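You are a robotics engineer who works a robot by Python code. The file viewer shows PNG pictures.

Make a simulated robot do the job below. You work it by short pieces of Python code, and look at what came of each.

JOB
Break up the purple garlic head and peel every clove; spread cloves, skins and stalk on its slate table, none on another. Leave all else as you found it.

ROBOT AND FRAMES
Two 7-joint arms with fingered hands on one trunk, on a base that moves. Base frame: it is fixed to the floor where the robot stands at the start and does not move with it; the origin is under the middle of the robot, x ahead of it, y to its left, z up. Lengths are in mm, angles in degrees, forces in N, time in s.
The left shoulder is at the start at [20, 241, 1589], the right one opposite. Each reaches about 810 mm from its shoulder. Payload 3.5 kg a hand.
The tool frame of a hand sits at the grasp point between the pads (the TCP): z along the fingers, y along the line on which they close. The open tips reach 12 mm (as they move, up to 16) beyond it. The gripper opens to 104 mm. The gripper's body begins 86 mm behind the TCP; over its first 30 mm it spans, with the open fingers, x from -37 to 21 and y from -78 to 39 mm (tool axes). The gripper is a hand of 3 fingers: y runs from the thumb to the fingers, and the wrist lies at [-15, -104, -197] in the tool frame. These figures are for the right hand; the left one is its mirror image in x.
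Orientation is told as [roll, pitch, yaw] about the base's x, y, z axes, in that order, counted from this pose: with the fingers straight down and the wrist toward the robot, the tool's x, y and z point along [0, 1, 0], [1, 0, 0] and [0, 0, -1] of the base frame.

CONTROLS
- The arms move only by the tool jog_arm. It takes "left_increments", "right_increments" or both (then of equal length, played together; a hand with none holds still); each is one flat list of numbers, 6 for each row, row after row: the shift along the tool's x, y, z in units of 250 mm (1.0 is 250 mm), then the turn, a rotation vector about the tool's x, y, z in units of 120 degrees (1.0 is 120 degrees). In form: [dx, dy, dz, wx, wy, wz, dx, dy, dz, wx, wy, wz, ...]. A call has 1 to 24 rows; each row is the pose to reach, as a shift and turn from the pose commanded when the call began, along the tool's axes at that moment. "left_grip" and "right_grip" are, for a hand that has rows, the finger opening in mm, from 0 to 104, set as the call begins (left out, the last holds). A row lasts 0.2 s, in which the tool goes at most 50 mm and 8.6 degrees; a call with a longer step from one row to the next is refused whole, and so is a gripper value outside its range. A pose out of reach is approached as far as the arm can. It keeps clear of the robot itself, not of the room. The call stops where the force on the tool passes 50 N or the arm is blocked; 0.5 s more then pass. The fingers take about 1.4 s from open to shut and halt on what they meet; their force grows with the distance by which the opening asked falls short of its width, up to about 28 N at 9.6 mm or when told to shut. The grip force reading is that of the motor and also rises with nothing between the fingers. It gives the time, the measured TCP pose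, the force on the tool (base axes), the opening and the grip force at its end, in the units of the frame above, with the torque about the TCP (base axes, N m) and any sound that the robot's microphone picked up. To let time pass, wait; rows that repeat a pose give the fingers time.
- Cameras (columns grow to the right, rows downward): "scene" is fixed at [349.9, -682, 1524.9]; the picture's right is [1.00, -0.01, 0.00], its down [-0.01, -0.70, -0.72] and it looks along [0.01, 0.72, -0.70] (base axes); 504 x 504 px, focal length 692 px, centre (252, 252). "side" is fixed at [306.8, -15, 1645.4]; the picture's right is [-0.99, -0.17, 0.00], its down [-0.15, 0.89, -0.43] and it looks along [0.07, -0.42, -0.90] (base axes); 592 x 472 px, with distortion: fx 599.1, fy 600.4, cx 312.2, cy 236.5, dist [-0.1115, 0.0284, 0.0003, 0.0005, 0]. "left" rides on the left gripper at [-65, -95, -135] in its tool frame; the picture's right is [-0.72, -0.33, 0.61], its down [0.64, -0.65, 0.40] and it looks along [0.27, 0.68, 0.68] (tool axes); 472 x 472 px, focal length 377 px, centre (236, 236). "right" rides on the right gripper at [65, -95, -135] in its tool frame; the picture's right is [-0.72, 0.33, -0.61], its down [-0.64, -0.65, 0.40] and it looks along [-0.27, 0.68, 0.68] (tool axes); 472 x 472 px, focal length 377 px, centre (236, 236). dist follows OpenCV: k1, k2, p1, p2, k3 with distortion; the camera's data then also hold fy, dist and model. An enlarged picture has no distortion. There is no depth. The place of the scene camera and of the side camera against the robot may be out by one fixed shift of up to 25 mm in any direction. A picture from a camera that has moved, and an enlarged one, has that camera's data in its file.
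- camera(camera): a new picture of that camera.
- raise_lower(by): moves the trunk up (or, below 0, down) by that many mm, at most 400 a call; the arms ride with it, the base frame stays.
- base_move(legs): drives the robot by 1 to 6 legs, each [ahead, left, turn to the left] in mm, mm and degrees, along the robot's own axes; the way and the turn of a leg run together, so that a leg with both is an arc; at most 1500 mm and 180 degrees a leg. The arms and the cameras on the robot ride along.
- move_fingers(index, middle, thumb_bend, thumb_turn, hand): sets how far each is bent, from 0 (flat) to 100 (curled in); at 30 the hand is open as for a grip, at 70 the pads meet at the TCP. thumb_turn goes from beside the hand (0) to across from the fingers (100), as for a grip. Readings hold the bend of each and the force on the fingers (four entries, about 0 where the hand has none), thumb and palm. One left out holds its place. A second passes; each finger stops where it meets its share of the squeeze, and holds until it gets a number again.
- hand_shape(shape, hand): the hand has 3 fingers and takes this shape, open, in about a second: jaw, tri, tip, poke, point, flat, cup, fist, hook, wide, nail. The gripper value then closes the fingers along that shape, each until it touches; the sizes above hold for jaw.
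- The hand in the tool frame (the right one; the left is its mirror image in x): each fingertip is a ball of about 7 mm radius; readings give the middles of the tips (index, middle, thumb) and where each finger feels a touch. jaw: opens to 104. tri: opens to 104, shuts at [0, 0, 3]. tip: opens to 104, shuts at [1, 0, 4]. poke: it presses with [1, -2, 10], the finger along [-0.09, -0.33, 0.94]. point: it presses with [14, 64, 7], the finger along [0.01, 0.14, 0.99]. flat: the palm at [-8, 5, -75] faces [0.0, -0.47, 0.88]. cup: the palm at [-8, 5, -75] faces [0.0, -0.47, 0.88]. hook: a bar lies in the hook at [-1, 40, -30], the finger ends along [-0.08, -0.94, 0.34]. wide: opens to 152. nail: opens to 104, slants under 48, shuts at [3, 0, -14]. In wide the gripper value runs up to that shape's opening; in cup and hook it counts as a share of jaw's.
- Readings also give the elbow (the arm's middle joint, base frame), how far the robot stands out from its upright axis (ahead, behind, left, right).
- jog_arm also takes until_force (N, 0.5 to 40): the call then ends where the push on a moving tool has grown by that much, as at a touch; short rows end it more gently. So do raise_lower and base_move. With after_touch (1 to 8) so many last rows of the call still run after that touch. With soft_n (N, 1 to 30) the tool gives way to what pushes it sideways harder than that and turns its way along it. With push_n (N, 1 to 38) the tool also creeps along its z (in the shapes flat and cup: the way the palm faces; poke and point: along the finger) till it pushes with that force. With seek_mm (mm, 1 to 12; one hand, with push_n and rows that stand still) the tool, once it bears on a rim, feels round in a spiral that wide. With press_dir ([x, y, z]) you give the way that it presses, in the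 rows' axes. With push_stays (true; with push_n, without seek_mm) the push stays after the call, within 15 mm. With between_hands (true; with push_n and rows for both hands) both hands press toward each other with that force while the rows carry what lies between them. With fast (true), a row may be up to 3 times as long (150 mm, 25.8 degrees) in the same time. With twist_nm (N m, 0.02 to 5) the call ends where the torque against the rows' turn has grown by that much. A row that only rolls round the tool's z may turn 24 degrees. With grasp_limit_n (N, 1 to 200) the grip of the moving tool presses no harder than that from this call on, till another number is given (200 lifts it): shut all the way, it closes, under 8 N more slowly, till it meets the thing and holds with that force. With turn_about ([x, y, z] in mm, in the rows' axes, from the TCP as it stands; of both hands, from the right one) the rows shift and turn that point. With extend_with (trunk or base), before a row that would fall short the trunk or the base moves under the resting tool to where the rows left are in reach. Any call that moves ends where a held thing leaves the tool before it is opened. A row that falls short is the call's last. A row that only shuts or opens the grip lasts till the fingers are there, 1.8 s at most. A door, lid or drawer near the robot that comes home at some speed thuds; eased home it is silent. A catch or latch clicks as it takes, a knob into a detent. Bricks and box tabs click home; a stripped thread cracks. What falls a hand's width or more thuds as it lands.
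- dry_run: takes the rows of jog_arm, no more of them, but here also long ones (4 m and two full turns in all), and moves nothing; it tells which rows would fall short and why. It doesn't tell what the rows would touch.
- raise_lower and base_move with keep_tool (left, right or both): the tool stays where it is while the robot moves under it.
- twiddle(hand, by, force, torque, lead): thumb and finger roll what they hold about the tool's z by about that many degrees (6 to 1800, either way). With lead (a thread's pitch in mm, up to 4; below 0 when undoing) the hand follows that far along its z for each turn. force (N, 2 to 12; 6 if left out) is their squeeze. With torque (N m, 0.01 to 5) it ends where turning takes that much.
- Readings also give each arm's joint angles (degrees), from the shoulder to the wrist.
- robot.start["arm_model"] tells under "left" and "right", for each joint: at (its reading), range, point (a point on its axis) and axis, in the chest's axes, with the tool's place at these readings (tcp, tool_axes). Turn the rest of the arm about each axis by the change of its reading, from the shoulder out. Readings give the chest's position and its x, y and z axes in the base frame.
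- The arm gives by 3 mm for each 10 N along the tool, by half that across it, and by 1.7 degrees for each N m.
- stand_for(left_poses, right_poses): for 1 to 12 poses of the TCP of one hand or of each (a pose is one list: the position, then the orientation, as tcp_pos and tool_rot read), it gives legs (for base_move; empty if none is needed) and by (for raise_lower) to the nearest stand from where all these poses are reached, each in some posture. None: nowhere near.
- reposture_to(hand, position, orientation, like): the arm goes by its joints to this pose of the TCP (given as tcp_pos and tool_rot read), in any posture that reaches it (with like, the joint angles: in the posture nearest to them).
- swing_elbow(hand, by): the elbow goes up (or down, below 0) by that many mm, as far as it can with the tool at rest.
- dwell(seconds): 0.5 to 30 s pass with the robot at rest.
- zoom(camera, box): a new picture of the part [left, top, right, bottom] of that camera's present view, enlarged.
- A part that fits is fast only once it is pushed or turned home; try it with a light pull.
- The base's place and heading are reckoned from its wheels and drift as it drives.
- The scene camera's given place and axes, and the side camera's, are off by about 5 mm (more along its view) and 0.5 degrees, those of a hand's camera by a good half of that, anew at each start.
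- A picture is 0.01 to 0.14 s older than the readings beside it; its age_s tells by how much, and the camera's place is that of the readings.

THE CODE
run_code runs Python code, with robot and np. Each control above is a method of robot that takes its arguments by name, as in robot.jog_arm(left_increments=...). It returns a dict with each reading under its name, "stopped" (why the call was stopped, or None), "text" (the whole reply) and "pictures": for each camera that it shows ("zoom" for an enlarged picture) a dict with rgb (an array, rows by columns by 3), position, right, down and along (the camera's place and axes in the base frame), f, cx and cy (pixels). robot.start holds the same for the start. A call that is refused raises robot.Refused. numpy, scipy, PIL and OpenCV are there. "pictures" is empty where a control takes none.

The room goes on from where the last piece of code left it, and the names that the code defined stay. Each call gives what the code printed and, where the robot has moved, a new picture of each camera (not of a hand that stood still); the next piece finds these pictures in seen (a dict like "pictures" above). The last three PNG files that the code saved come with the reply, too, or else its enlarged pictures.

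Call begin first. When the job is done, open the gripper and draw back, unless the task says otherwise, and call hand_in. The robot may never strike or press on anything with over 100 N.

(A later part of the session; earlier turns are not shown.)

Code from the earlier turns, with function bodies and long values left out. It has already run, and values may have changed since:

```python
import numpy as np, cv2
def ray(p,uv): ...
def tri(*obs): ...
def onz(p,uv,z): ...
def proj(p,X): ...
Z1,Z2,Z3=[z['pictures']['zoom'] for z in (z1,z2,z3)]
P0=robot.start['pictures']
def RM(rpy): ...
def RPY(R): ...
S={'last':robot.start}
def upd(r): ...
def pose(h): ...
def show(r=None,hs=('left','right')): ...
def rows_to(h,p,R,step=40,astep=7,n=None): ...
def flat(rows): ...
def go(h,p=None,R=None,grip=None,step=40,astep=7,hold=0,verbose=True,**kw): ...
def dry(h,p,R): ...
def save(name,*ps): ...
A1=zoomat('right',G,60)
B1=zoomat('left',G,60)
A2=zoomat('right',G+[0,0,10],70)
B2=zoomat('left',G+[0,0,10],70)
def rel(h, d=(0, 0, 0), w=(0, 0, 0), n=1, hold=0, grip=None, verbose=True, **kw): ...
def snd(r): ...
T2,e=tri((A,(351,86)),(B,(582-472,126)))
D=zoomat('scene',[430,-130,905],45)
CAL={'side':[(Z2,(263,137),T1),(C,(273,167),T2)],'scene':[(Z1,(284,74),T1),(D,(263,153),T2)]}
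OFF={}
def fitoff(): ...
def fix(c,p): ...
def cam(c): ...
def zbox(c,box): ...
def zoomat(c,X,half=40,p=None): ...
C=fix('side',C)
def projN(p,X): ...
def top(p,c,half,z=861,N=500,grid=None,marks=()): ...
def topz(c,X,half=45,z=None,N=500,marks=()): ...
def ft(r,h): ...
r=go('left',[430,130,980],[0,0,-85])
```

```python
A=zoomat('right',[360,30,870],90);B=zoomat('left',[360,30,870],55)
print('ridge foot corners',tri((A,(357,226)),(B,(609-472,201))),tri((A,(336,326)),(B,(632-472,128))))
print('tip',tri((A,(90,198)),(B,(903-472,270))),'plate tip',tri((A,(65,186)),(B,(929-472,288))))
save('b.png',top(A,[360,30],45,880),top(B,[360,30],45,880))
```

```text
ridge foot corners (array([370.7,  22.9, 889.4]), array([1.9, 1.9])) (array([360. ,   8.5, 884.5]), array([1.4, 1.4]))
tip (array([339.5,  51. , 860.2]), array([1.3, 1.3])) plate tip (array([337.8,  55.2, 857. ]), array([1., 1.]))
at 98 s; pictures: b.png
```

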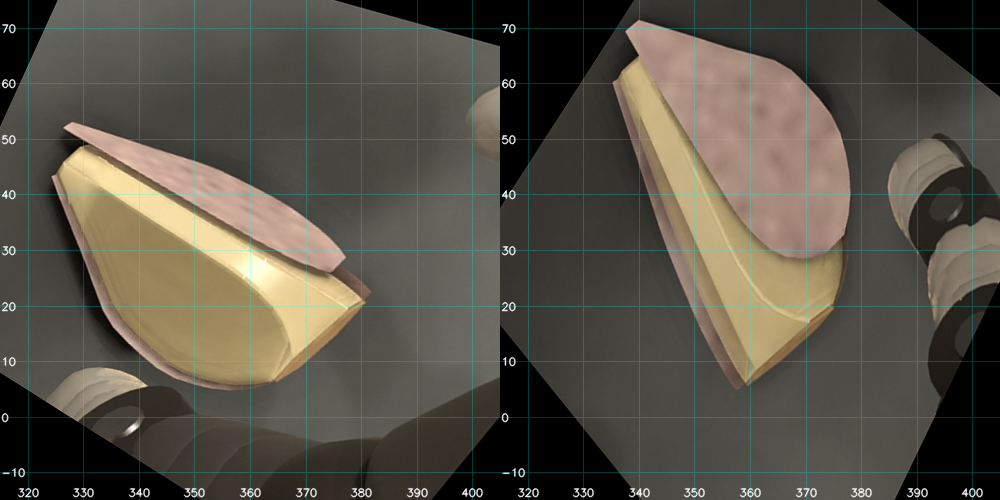

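```python
r=go('right',[357,26,925],[0,0,30])
r=upd(robot.hand_shape(shape='poke',hand='right'));ft(r,'right')
def tipw(h,i=0):
    p,R=pose(h);return p+R@np.array(S['last'][h+'_fingertips'][i])
print(tipw('right'))
p,R=pose('right');off=R@np.array(r['right_fingertips'][0])
r=go('right',np.array([358,25,897])-off,[0,0,30],step=8,hold=2)
print(tipw('right'))
save('b.png',zoomat('right',[360,30,880],70),zoomat('left',[360,30,880],55))
```

```text
t 98.8 stopped None {}
  right p [358.1, 27.9, 925.8] rot [0.0, -0.4, 30.0] F [0.0, -0.3, -0.1] T [-0.01, 0.0, -0.01] open 63.9 gf 0.0 ff [0.0, 0.0, 0.0, 0.0, 0.0, 0.1]
   tips [[0.5, 6.2, 5.1], [-9.1, -3.5, -41.7], [10.9, -0.9, -37.1]] touch None
[363.3  31.5 920.7]
t 101.7 stopped None {}
  right p [352.4, 19.6, 900.1] rot [0.2, 0.1, 29.5] F [-0.4, 0.9, 0.1] T [0.0, -0.02, 0.0] open 0.1 gf 0.1 ff [0.1, 0.1, 0.0, 0.0, 0.0, 0.0]
[351.   21.1 897.8]
at 102 s; pictures: scene, right, side, b.png
```

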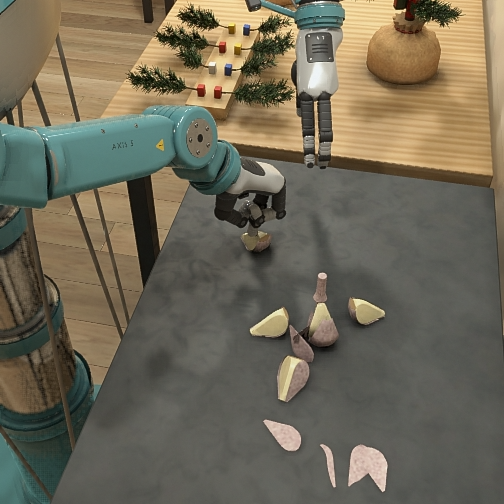

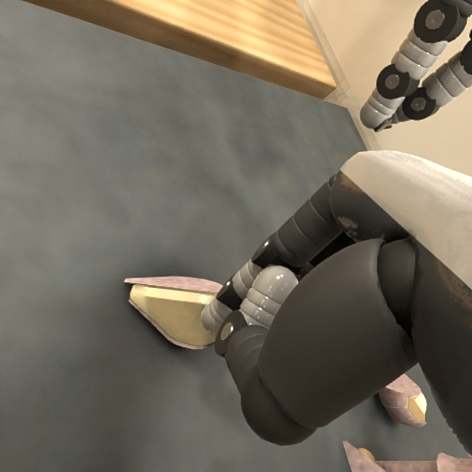

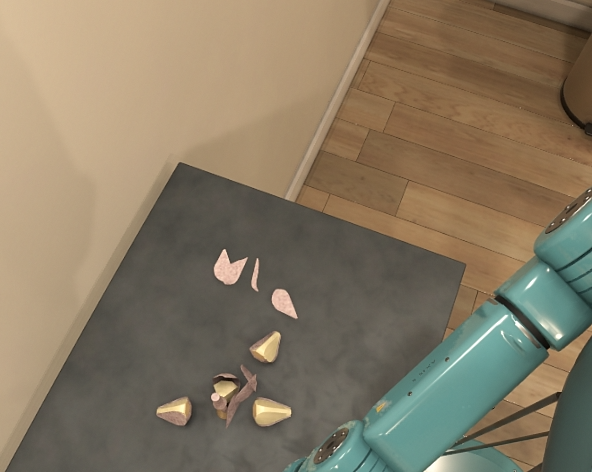

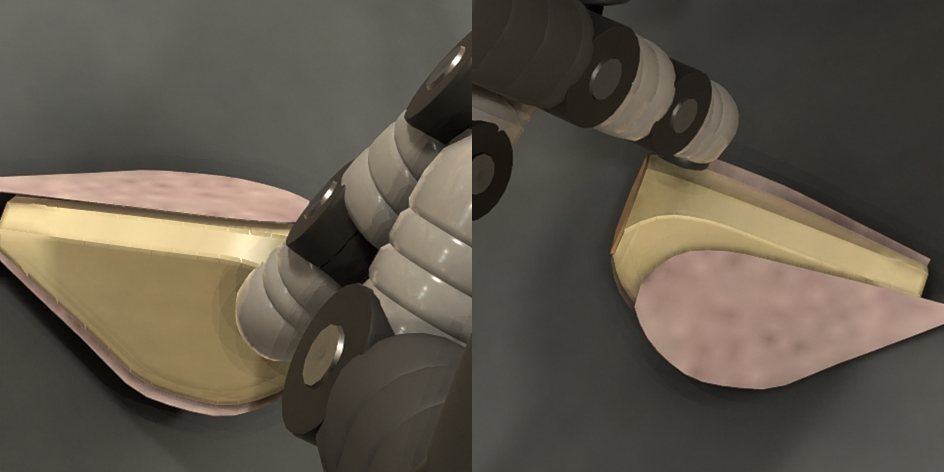

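```python
def mark(p,Xs,col=(255,0,0)):
    im=np.ascontiguousarray(p['rgb']).copy()
    for X in Xs:
        u,v=proj(p,X);cv2.drawMarker(im,(int(u),int(v)),col,cv2.MARKER_CROSS,12,1)
    return im
def tipto(h,X,rot=None,i=0,**kw):
    p,R=pose(h)
    if rot is not None:R=RM(rot)
    return go(h,np.array(X,float)-R@np.array(S['last'][h+'_fingertips'][i]),R,**kw)
r=tipto('right',[357.5,25,894],[0,0,30],step=4,hold=2);ft(r,'right');print(tipw('right'))
A=zoomat('right',[360,30,880],70);B=zoomat('left',[360,30,880],55)
M=[tipw('right'),[357,26,881]]
save('b.png',mark(A,M),mark(B,M))
```

```text
t 102.8 stopped None {}
  right p [359.9, 24.8, 896.8] rot [-0.3, 0.2, 30.1] F [-0.3, 0.1, -0.3] T [-0.01, 0.04, -0.04] open 0.1 gf 0.1 ff [0.0, 0.0, 0.0, 0.1, 0.0, 0.0]
   tips [[2.0, -0.5, 2.3], [-9.4, -3.3, -46.5], [5.8, -3.6, -41.3]] touch None
[358.5  26.3 894.5]
at 103 s; pictures: scene, right, side, b.png
```

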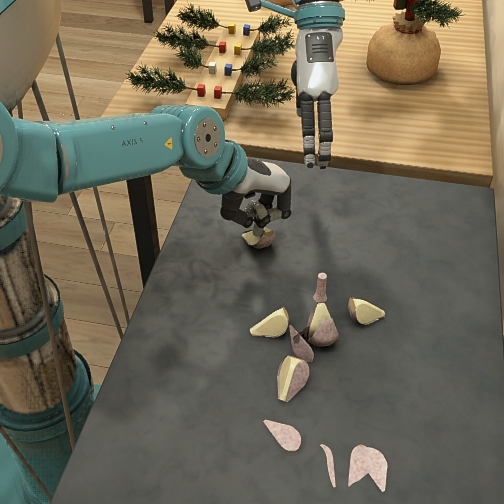

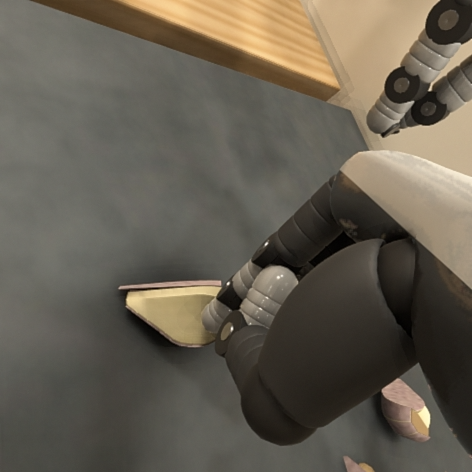

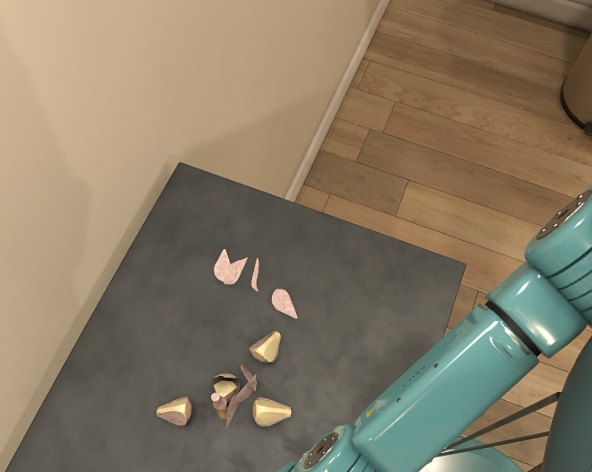

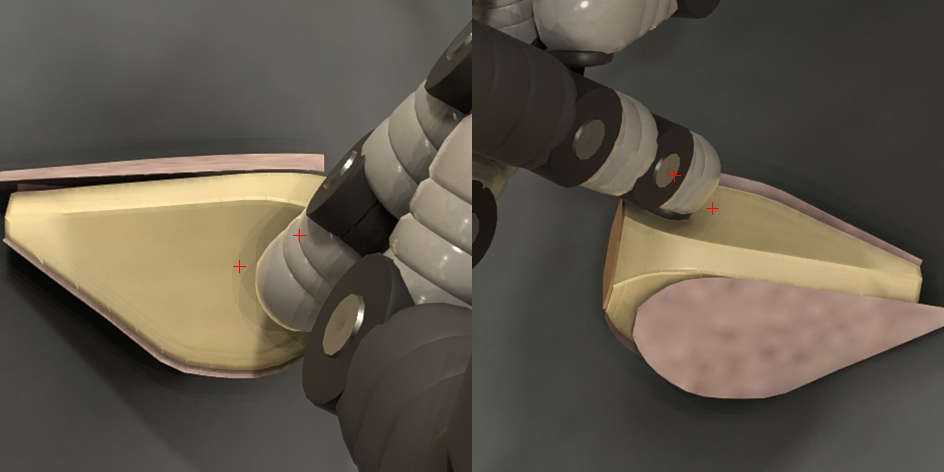

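```python
r=upd(robot.dwell(seconds=0.5));show(r,'right');ft(r,'right')
r=rel('right',(0,0,30),n=3,hold=3)
r=upd(robot.dwell(seconds=0.5));show(r,'right');ft(r,'right')
M=[tipw('right')]
A=zoomat('right',M[0],40);B=zoomat('left',M[0],40);Cc=zoomat('scene',M[0],25)
print({k:v for k,v in A.items() if k!='rgb'})
save('b.png',mark(A,M),mark(B,M),mark(Cc,M))
```

```text
t 103.5 stopped None {}
  right p [359.7, 24.7, 896.8] rot [-0.3, 0.2, 30.1] F [0.0, 0.8, 0.6] T [0.02, -0.02, 0.02] open 0.1 gf 0.0 ff [0.0, 0.0, 0.1, 0.1, 0.1, 0.0]
   tips [[2.0, -0.5, 2.3], [-9.4, -3.3, -46.5], [5.8, -3.6, -41.3]] touch None
t 104.8 stopped None {}
  right p [358.7, 23.5, 926.7] rot [-0.3, 0.2, 30.1] F [0.0, 0.0, 0.0] T [0.02, -0.04, 0.02] open 0.1 gf 0.0 ff [0.0, 0.1, 0.0, 0.0, 0.2, 0.1]
t 105.3 stopped None {}
  right p [358.9, 23.5, 926.7] rot [-0.3, 0.2, 30.1] F [-0.2, 0.9, -0.4] T [0.0, -0.03, 0.01] open 0.1 gf 0.1 ff [0.0, 0.0, 0.1, 0.0, 0.1, 0.0]
   tips [[2.0, -0.5, 2.3], [-9.4, -3.3, -46.5], [5.8, -3.6, -41.3]] touch None
{'position': array([ 244.9,   31.8, 1062.6]), 'right': array([ 0.6, -0.5,  0.6]), 'down': array([-0.2, -0.9, -0.4]), 'along': array([ 0.7,  0.1, -0.7]), 'f': 2223.8, 'cx': 359.9, 'cy': -188.8, 'age_s': 0.062}
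at 105 s; pictures: scene, right, side, b.png
```

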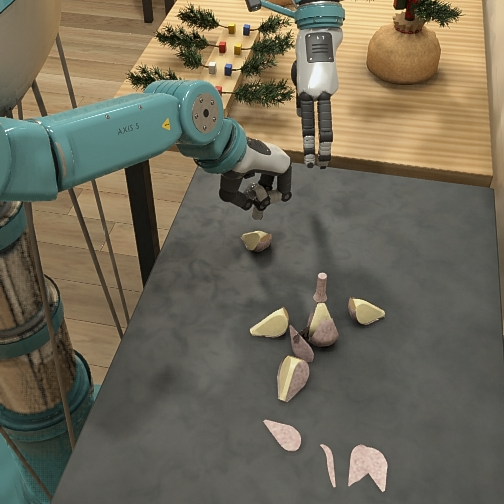

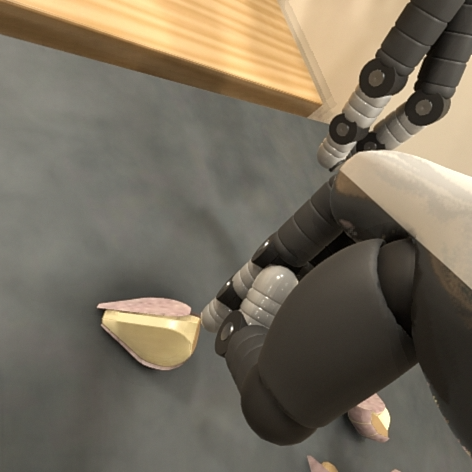

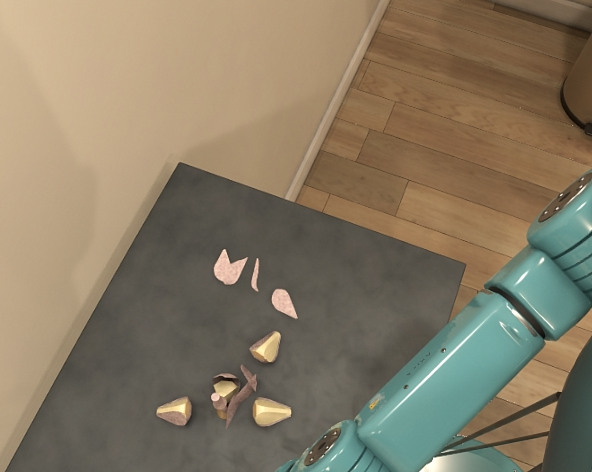

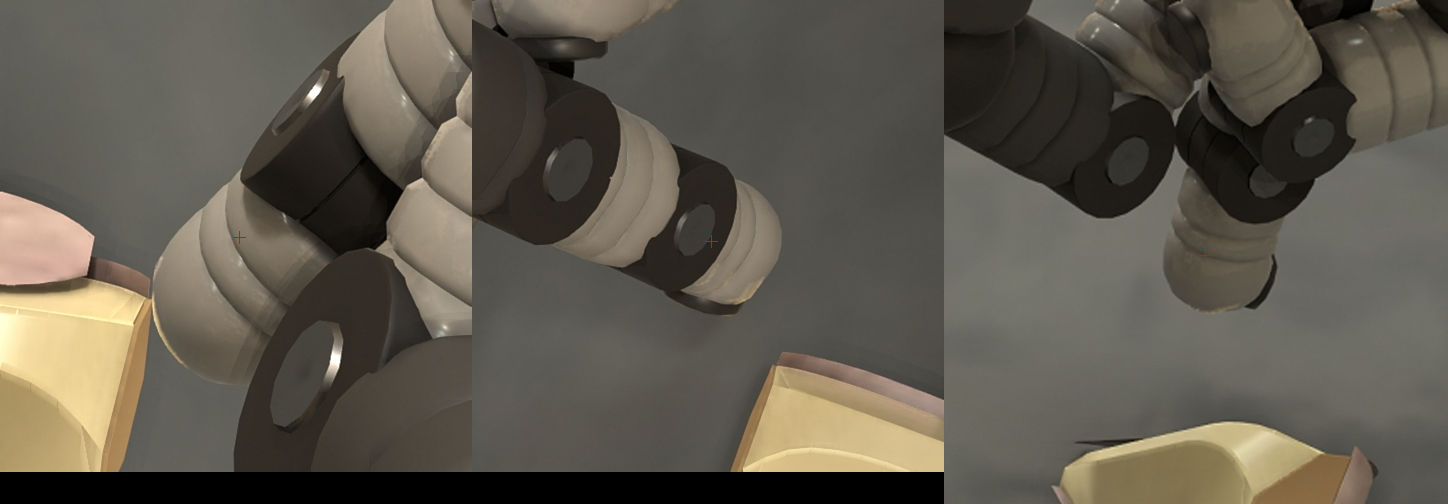

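```python
r=go('right',[350,-10,945],[0,0,30])
r=upd(robot.hand_shape(shape='jaw',hand='right'))
r=rel('right',hold=5,grip=50);r=rel('left',hold=5,grip=50)
r=upd(robot.dwell(seconds=0.5))
ims=[];CP={}
for h in ('right','left'):
    ft(r,h)
    M=[tipw(h,i) for i in range(3)]
    A=zoomat(h,(M[0]+M[1])/2,45);B=zoomat(h,M[2],45)
    ims+=[np.vstack([mark(A,M),mark(B,M)])];CP[h]=(A,B,M)
    print([proj(A,m) for m in M[:2]],proj(B,M[2]),[A['f']/((m-A['position'])@A['along']) for m in M])
save('b.png',*ims)
```

```text
t 106.1 stopped None {}
  right p [351.0, -8.8, 945.4] rot [0.0, -0.3, 30.1] F [0.2, 0.4, -1.0] T [-0.01, 0.0, -0.02] open 0.1 gf 0.0 ff [0.1, 0.0, 0.0, 0.0, 0.1, 0.0]
t 109.4 stopped None {}
  right p [350.2, -9.9, 946.0] rot [0.0, -0.3, 30.1] F [-0.1, -0.4, 0.0] T [0.01, 0.02, -0.01] open 50.4 gf 0.1 ff [0.0, 0.0, 0.0, 0.2, 0.0, 0.1]
t 111.8 stopped None {}
  left p [428.4, 129.3, 979.1] rot [-0.2, 0.1, -85.0] F [0.1, -0.4, 0.3] T [0.0, 0.02, -0.01] open 50.1 gf 0.1 ff [0.0, 0.0, 0.0, 0.1, 0.0, 0.0]
   tips [[6.1, 31.2, 4.5], [-10.7, 32.4, 3.5], [-0.2, -33.6, 3.2]] touch None
[array([173.2, 193.4]), array([302.7, 285. ])] [239.6 237.1] [np.float64(10.079388899407029), np.float64(9.845496015554787), np.float64(12.955727614453357)]
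   tips [[-6.6, 32.3, 4.0], [11.1, 32.1, 3.9], [0.4, -33.4, 2.5]] touch None
[array([303.8, 184. ]), array([177.8, 294.7])] [241.1 241.2] [np.float64(10.110758762210024), np.float64(9.882164006856232), np.float64(13.04889564795919)]
at 112 s; pictures: scene, right, left, side, b.png
```

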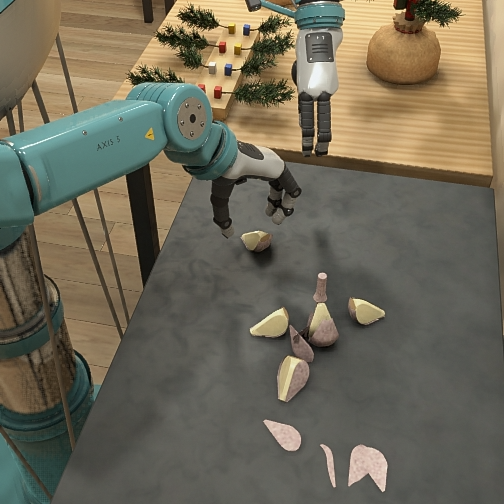

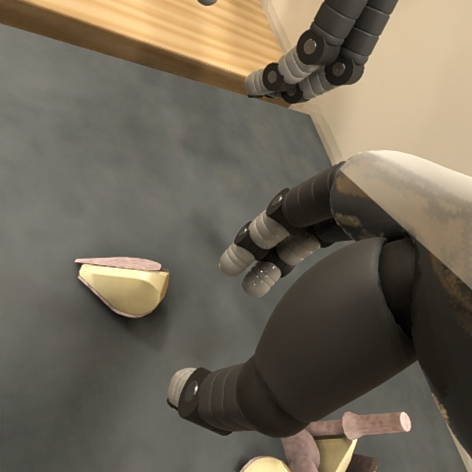

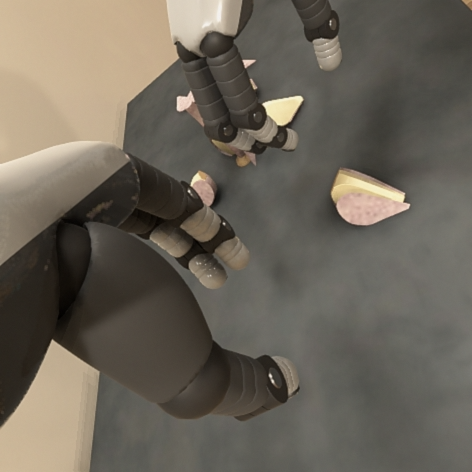

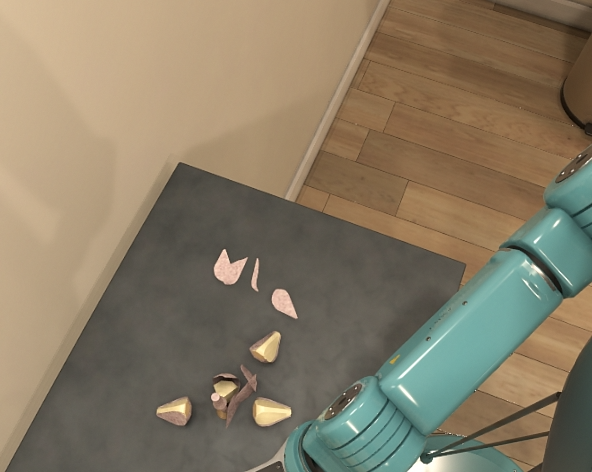

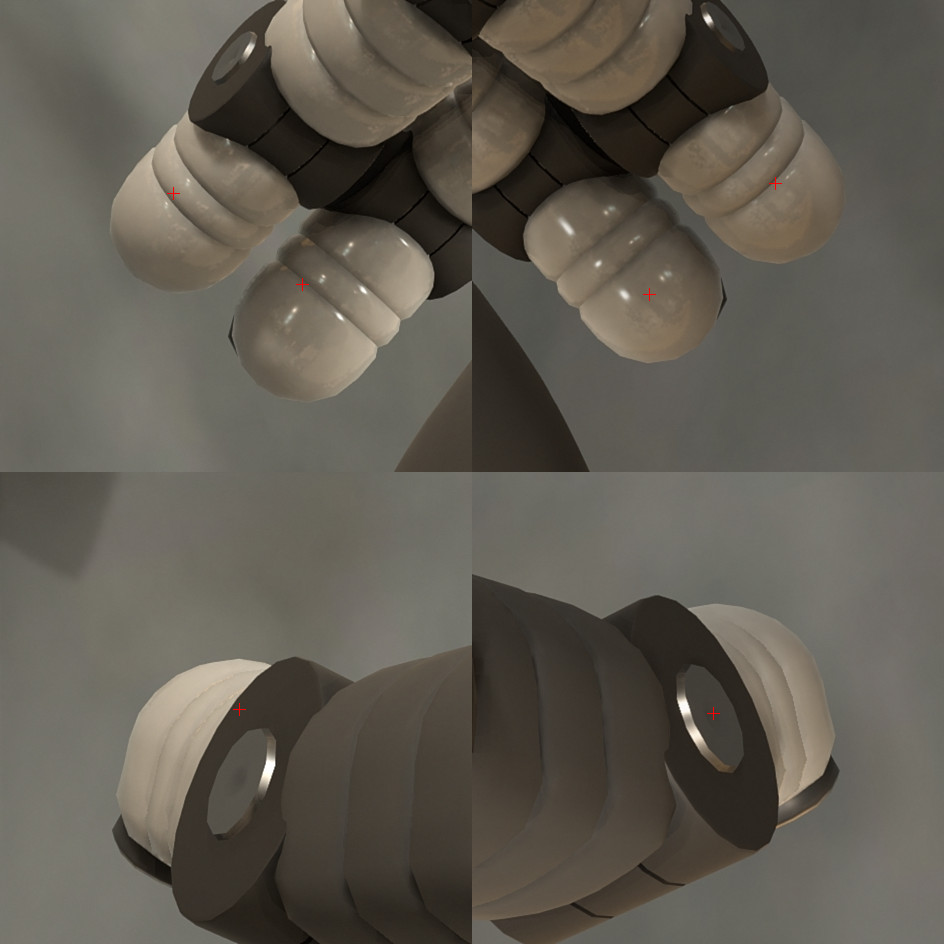

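```python
HO={'right':-4.2,'left':-0.4}
def fix(c,p):
    p=dict(p)
    if p.get('fixed') and c in HO:return p
    if c in OFF: p['position']=P0[c]['position']+OFF[c]
    elif c in HO: p['position']=p['position']+HO[c]*p['down']
    p['fixed']=True
    return p
T1n,e=tri((fix('right',A2),(345,106)),(fix('left',B2),(591-472,108)),(fix('right',A1),(341,120)),(fix('left',B1),(124,117)),(fix('right',Z3),(313,91)));print(T1n,e)
A=zoomat('right',[360,30,870],70);B=zoomat('left',[360,30,870],55);Cc=zoomat('scene',[360,30,870],25)
save('b.png',A,B,Cc)
```

```text
[ 446.  -278.   954.6] [1.3 1.1 1.1 0.6 0.6]
at 112 s; pictures: b.png
```

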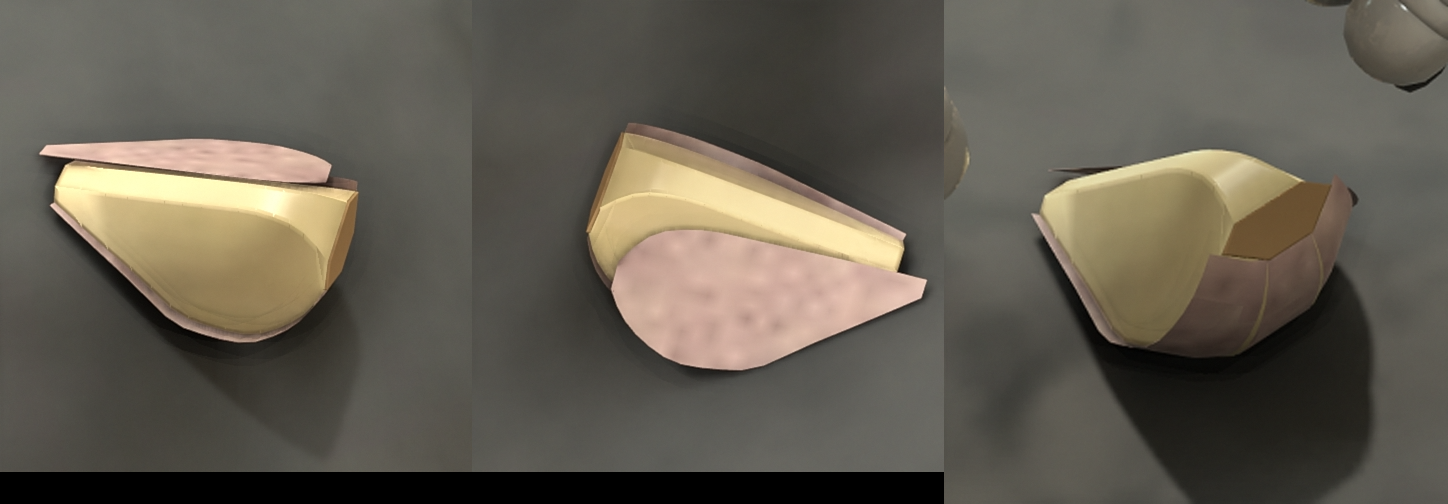

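```python
f1=tri((A,(358,193)),(B,(602-472,207)));f2=tri((A,(327,288)),(B,(624-472,135)));pt=tri((A,(42,150)),(B,(925-472,289)))
print(f1,f2,pt)
CAL['side']=[(Z2,(263,137),T1n),(C,(273,167),T2+[-1.5,2,4])]
CAL['scene']=[(Z1,(284,74),T1n),(D,(263,153),T2+[-1.5,2,4])]
fitoff()
Cc=fix('scene',Cc)
print([proj(Cc,x[0]) for x in (f1,f2,pt)])
print('ridge',tri((A,(285,196)),(B,(650-472,175))),tri((A,(170,185)),(B,(770-472,210))))
```

```text
(array([371.6,  26.6, 892.3]), array([1.1, 1.1])) (array([360.9,  13.3, 888. ]), array([0.2, 0.2])) (array([337.6,  58.7, 862.1]), array([0.3, 0.3]))
{'side': array([-7.1, 10.4, -3.6]), 'scene': array([-4.7, 21.3,  1. ])}
[array([356.1, 184.9]), array([277.9, 277.2]), array([104.7, 189.4])]
ridge (array([360.1,  29.8, 892.7]), array([1.4, 1.4])) (array([348.3,  41. , 880. ]), array([1.4, 1.4]))
at 112 s; pictures: none, as the robot has not moved
```

```python
r=upd(robot.hand_shape(shape='tip',hand='right'))
r=go('right',[360,28,925],[0,0,35],grip=36,hold=6);ft(r,'right')
r=go('right',[360,28,891],[0,0,35],step=6,hold=2);ft(r,'right')
A=zoomat('right',[360,30,880],70);B=zoomat('left',[360,30,880],55)
save('b.png',A,B)
```

```text
t 115.3 stopped None {}
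  right p [360.3, 28.6, 924.4] rot [0.2, 0.0, 35.0] F [-0.5, 0.0, -0.1] T [-0.01, 0.0, 0.02] open 37.0 gf 0.0 ff [0.1, 0.0, 0.1, 0.0, 0.0, 0.1]
   tips [[0.0, 25.2, 3.8], [-8.9, -3.7, -47.0], [0.0, -25.6, 2.7]] touch None
t 117.3 stopped None {}
  right p [360.0, 27.1, 890.2] rot [0.2, 0.0, 35.0] F [-0.7, -0.6, -0.2] T [-0.03, 0.0, 0.01] open 37.6 gf 0.2 ff [0.1, 0.0, 0.0, 0.1, 0.1, 0.0]
   tips [[0.0, 25.2, 3.8], [-8.9, -3.7, -47.0], [0.0, -25.6, 2.7]] touch None
at 117 s; pictures: scene, right, side, b.png
```

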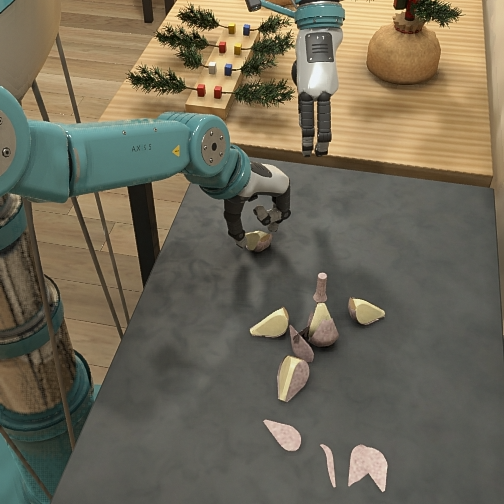

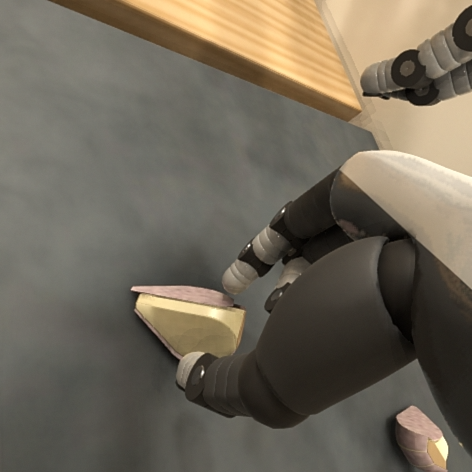

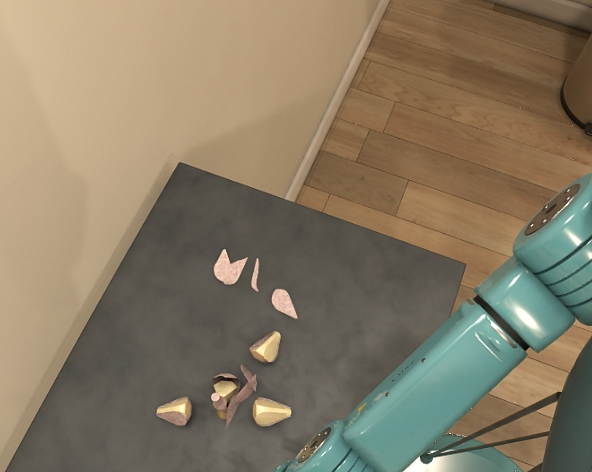

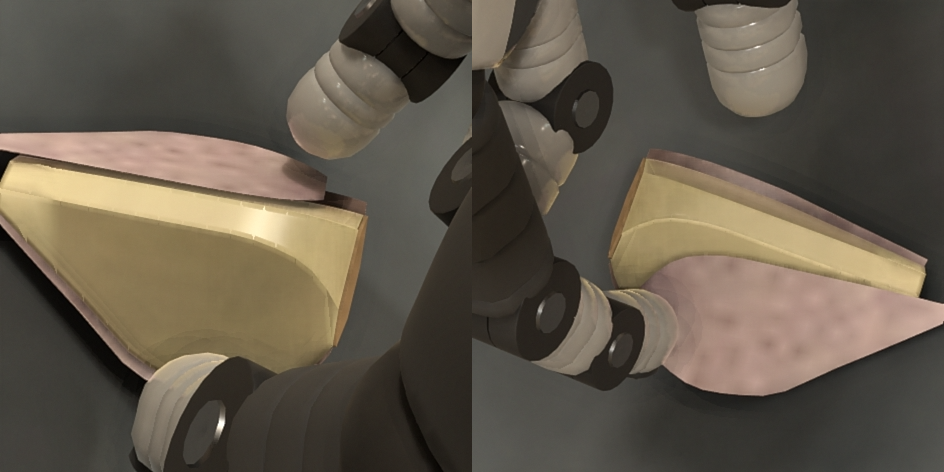

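```python
r=go('right',[362,25.5,893],[0,0,35],step=6,hold=1)
r=rel('right',hold=6,grip=2,grasp_limit_n=2);ft(r,'right')
A=zoomat('right',[360,30,880],70);B=zoomat('left',[360,30,880],55)
save('a.png',A,B)
r=rel('right',(0,0,8),n=4,hold=1);ft(r,'right')
A=zoomat('right',[360,30,880],70);B=zoomat('left',[360,30,880],55)
save('b.png',A,B)
```

```text
t 117.9 stopped None {}
  right p [361.8, 24.7, 893.0] rot [-0.2, 0.3, 35.0] F [-0.3, 0.5, -0.1] T [-0.03, -0.02, 0.01] open 37.6 gf 0.1 ff [0.0, 0.1, 0.1, 0.0, 0.0, 0.1]
t 120.7 stopped None {}
  right p [362.0, 24.8, 893.5] rot [-0.2, 0.3, 35.0] F [0.0, 1.1, 1.8] T [-0.02, -0.02, -0.02] open 4.8 gf 2.3 ff [2.3, 0.0, 0.1, 0.0, 2.1, 0.0]
   tips [[0.7, 9.1, 4.2], [-7.9, -4.5, -50.6], [0.3, -11.9, 2.9]] touch [[-0.7, 4.8, 6.9], None, [-0.4, -5.4, 5.6]]
t 122.2 stopped stopped in row 5 (right hand): the held thing left the tool; the commanded pose is now the measured one {}
  right p [360.2, 25.3, 901.1] rot [-0.2, 0.3, 35.0] F [0.2, 0.1, 0.6] T [0.01, 0.01, 0.01] open 0.0 gf 2.3 ff [0.0, 0.0, 0.0, 0.0, 0.0, 0.0]
   tips [[1.9, 4.3, 3.7], [-7.5, -4.3, -47.5], [0.0, -6.5, 3.3]] touch None
at 122 s; pictures: scene, right, side, a.png, b.png
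```

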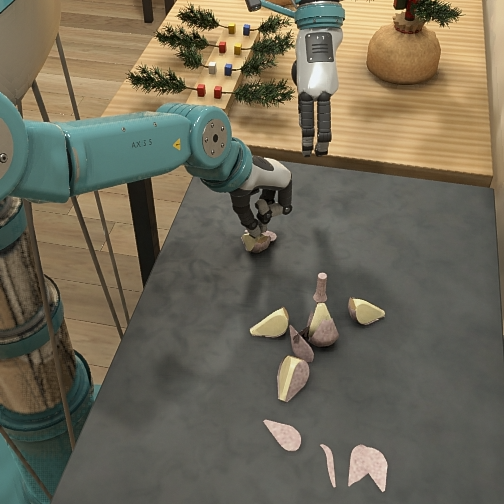

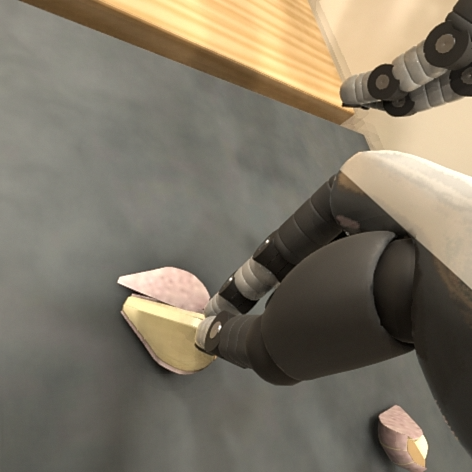

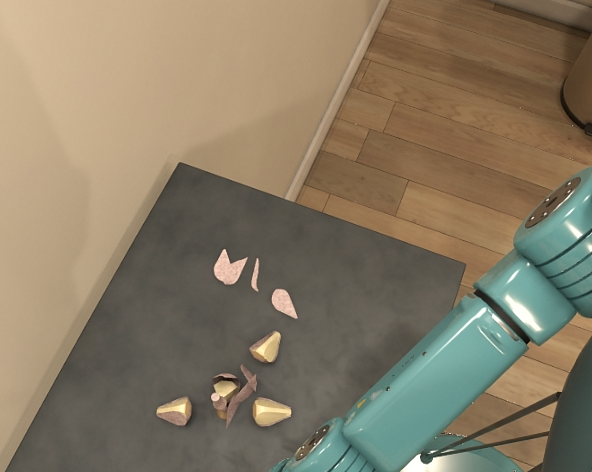

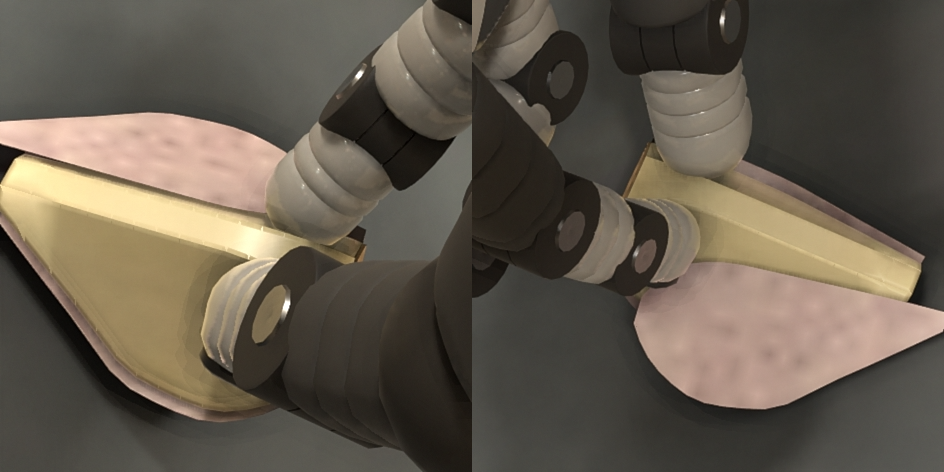

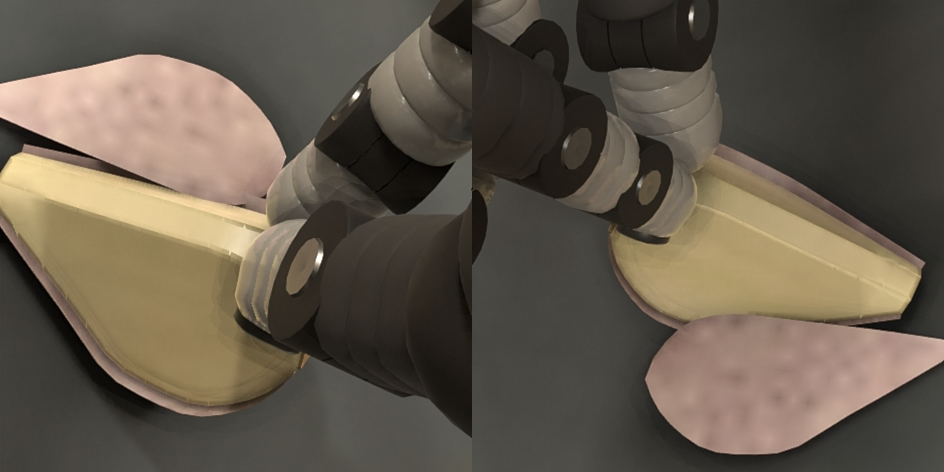

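```python
r=rel('right',hold=4,grip=30)
r=go('right',[360.5,27,886],[0,0,35],step=5,hold=1)
r=rel('right',hold=6,grip=2,grasp_limit_n=2);ft(r,'right')
r=rel('right',(-25,-35,1),n=10,hold=1);ft(r,'right')
X=pose('right')[0]
A=zoomat('right',X,90);B=zoomat('left',X,70)
save('b.png',A,B)
```

```text
t 124.0 stopped None {}
  right p [360.2, 25.4, 901.0] rot [-0.2, 0.3, 35.0] F [0.4, -0.3, 0.1] T [0.03, 0.0, 0.02] open 31.4 gf 0.0 ff [0.0, 0.1, 0.0, 0.1, 0.0, 0.0]
t 125.4 stopped None {}
  right p [362.0, 27.9, 885.4] rot [0.2, 0.2, 35.0] F [0.2, -0.1, 0.4] T [0.02, -0.05, 0.0] open 31.4 gf 0.0 ff [0.1, 0.1, 0.0, 0.0, 0.1, 0.1]
t 127.6 stopped None {}
  right p [362.0, 27.9, 885.8] rot [0.2, 0.2, 35.0] F [0.6, 0.4, 2.1] T [0.03, 0.0, -0.03] open 14.9 gf 2.2 ff [1.3, 0.0, 0.0, 0.0, 1.4, 0.0]
   tips [[0.0, 13.9, 3.4], [-8.8, -3.3, -51.0], [0.1, -15.4, 3.2]] touch [[-2.5, 9.4, 5.8], None, [-1.5, -8.6, 5.9]]
t 130.2 stopped None {}
  right p [337.4, -6.3, 886.3] rot [0.2, 0.1, 35.0] F [-0.4, 0.1, 2.7] T [0.01, -0.01, 0.0] open 11.6 gf 1.8 ff [1.7, 0.0, 0.0, 0.0, 1.6, 0.0]
   tips [[0.7, 12.2, 3.7], [-8.8, -3.3, -51.0], [-0.3, -13.1, 3.3]] touch [[-1.0, 7.0, 7.2], None, [-1.7, -7.0, 6.0]]
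at 130 s; pictures: scene, right, side, b.png
```

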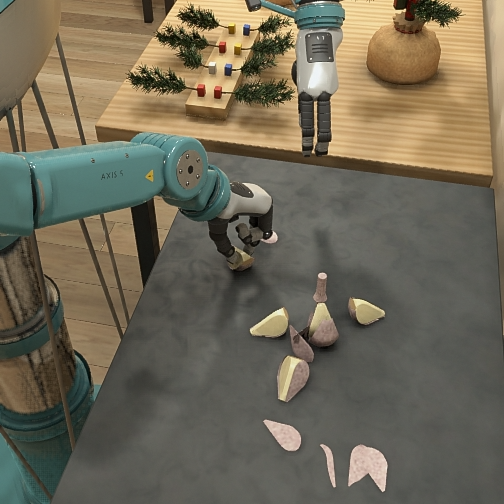

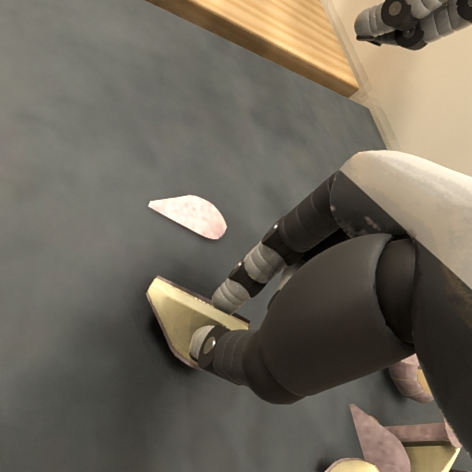

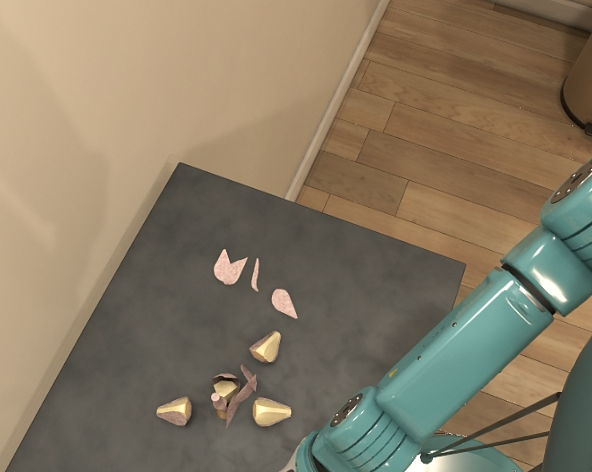

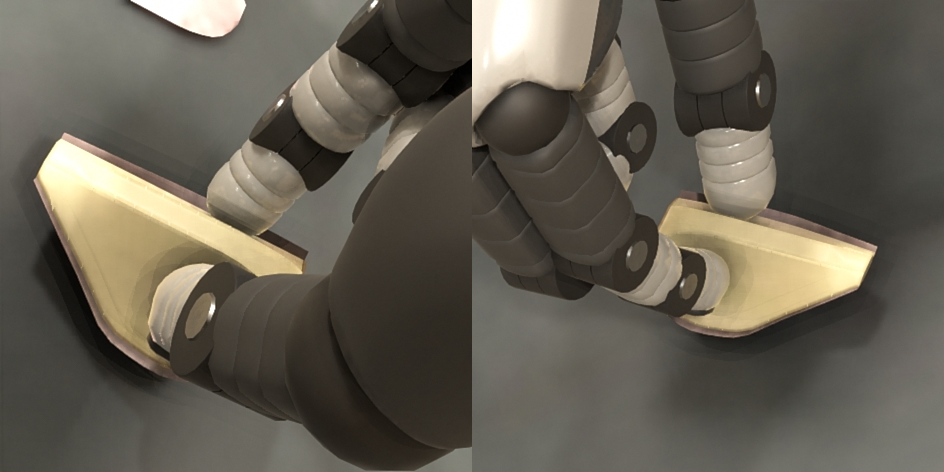

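```python
def heard(r): return r.get('heard')
for f in (4,6,9):
    r=rel('right',(0,0,-1.5),n=2,hold=3,grip=2,grasp_limit_n=f);ft(r,'right')
    if heard(r) or r['stopped']:break
X=pose('right')[0]
A=zoomat('right',X,90);B=zoomat('left',X,60)
save('b.png',A,B)
```

```text
t 131.3 stopped None {}
  right p [337.6, -6.2, 885.9] rot [0.2, 0.1, 35.0] F [0.1, -0.3, 2.9] T [-0.01, 0.03, 0.02] open 12.3 gf 4.4 ff [3.3, 0.1, 0.1, 0.0, 3.0, 0.0]
   tips [[0.9, 10.8, 4.1], [-7.7, -3.5, -53.7], [0.1, -12.4, 2.4]] touch [[0.1, 7.4, 6.1], None, [-1.4, -6.5, 4.3]]
t 132.4 stopped None {}
  right p [338.1, -7.2, 886.6] rot [0.2, 0.1, 35.0] F [-0.7, -0.8, 5.9] T [-0.01, 0.01, 0.0] open 9.5 gf 5.1 ff [4.7, 0.0, 0.1, 0.0, 5.5, 0.0]
   tips [[0.9, 10.8, 4.1], [-8.3, -3.5, -54.6], [0.2, -11.7, 2.7]] touch [[0.1, 7.4, 6.4], None, [-0.5, -7.4, 5.2]]
t 133.5 stopped None {}
  right p [338.0, -7.0, 886.1] rot [0.2, -0.2, 35.0] F [0.5, -1.6, 9.1] T [0.0, -0.01, -0.02] open 9.6 gf 4.6 ff [5.9, 0.0, 0.0, 0.1, 6.8, 0.0]
   tips [[0.9, 10.8, 4.1], [-7.5, -2.6, -53.8], [0.2, -11.7, 2.7]] touch [[0.0, 6.7, 6.9], None, [-0.5, -7.7, 5.1]]
at 134 s; pictures: scene, side, b.png
```

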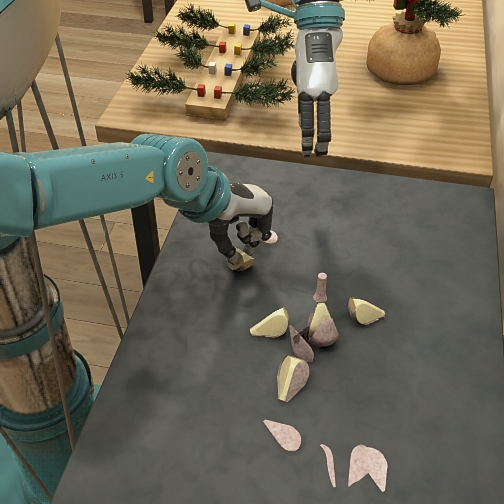

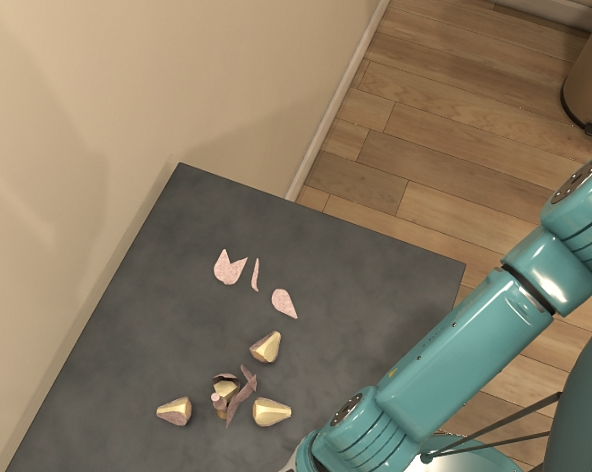

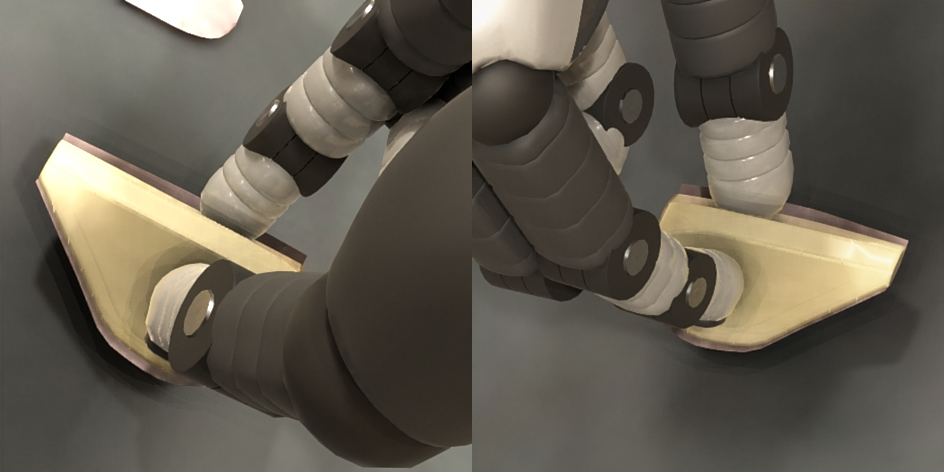

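```python
for i in range(3):
    r=rel('right',(-4.1,-2.9,0),n=3,hold=0);ft(r,'right')
    if heard(r) or r['stopped']:break
X=pose('right')[0]
A=zoomat('right',X,90);B=zoomat('left',X,60)
save('b.png',A,B)
```

```text
t 134.5 stopped None {}
  right p [336.4, -8.6, 886.4] rot [0.2, -0.4, 35.0] F [3.7, 1.6, 7.1] T [0.02, -0.06, 0.0] open 9.1 gf 5.5 ff [8.0, 0.0, 0.0, 0.0, 3.3, 0.0]
   tips [[1.1, 11.9, 4.3], [-7.5, -2.6, -53.8], [0.6, -10.5, 2.0]] touch [[0.2, 7.9, 7.4], None, [0.1, -5.8, 6.6]]
t 135.4 stopped None {}
  right p [330.6, -11.7, 886.6] rot [0.2, -0.4, 35.0] F [2.3, 0.6, 6.7] T [0.03, -0.03, -0.02] open 9.2 gf 5.0 ff [7.3, 0.0, 0.0, 0.0, 3.9, 0.1]
   tips [[1.1, 11.9, 4.3], [-7.5, -2.6, -53.8], [0.9, -10.7, 3.7]] touch [[-0.8, 8.2, 7.2], None, [0.3, -6.0, 6.2]]
t 136.2 stopped None {}
  right p [327.9, -13.3, 886.5] rot [0.3, -0.4, 35.0] F [3.0, 1.7, 8.0] T [0.01, -0.02, -0.04] open 9.9 gf 5.0 ff [7.6, 0.0, 0.0, 0.1, 3.4, 0.1]
   tips [[1.1, 11.9, 4.3], [-7.5, -2.6, -53.8], [1.5, -10.3, 2.4]] touch [[0.8, 8.1, 7.2], None, [0.6, -6.3, 5.2]]
at 136 s; pictures: scene, right, side, b.png
```

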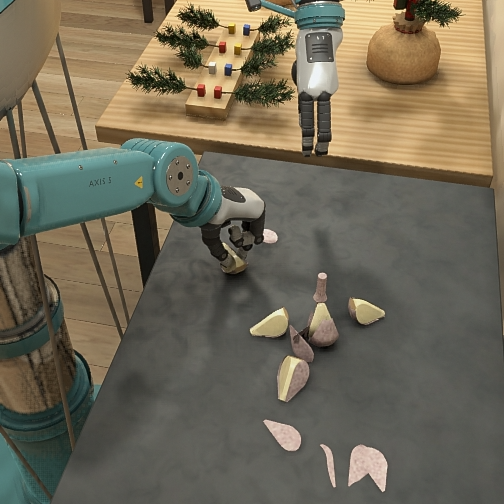

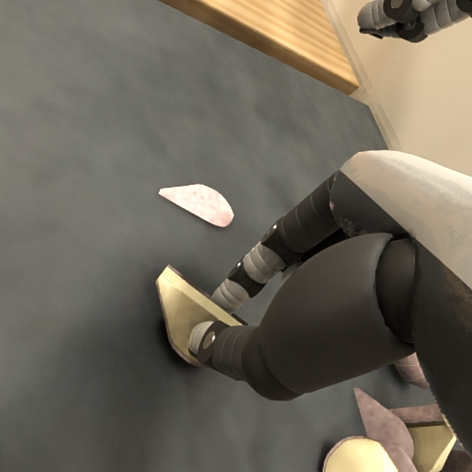

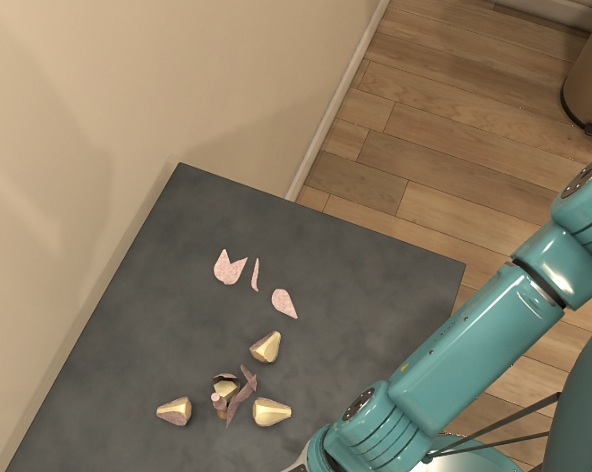

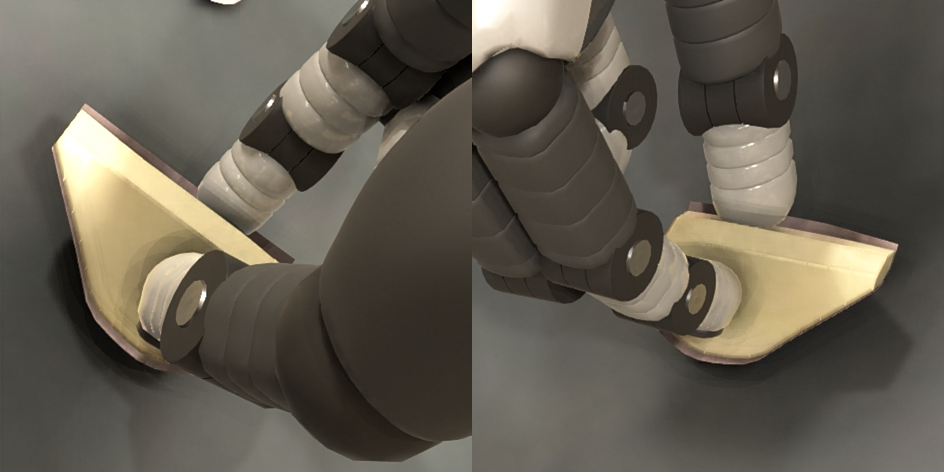

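```python
r=rel('right',(1.5,1,3),n=3,hold=1,grip=2,grasp_limit_n=1.5)
r=rel('right',hold=5,grip=40)
r=rel('right',(0,0,30),n=3,hold=1)
X=np.array([328,-10,875])
A=zoomat('right',X,70);B=zoomat('left',X,45);Cc=zoomat('scene',X,25)
save('b.png',A,B,Cc)
```

```text
t 137.5 stopped None {}
  right p [327.0, -13.9, 885.5] rot [0.2, 0.0, 35.0] F [0.0, 1.8, 2.7] T [0.06, -0.03, -0.02] open 9.3 gf 1.8 ff [2.8, 0.0, 0.0, 0.0, 1.8, 0.1]
t 139.8 stopped None {}
  right p [326.3, -15.1, 884.5] rot [0.2, 0.1, 35.0] F [-0.2, 0.2, 0.4] T [0.0, 0.0, 0.02] open 39.7 gf 0.0 ff [0.0, 0.0, 0.0, 0.0, 0.1, 0.0]
t 140.8 stopped None {}
  right p [324.2, -14.4, 914.7] rot [0.2, 0.1, 35.0] F [0.5, 0.4, -0.1] T [0.01, -0.01, -0.02] open 39.7 gf 0.0 ff [0.0, 0.0, 0.0, 0.0, 0.0, 0.0]
at 141 s; pictures: scene, right, side, b.png
```

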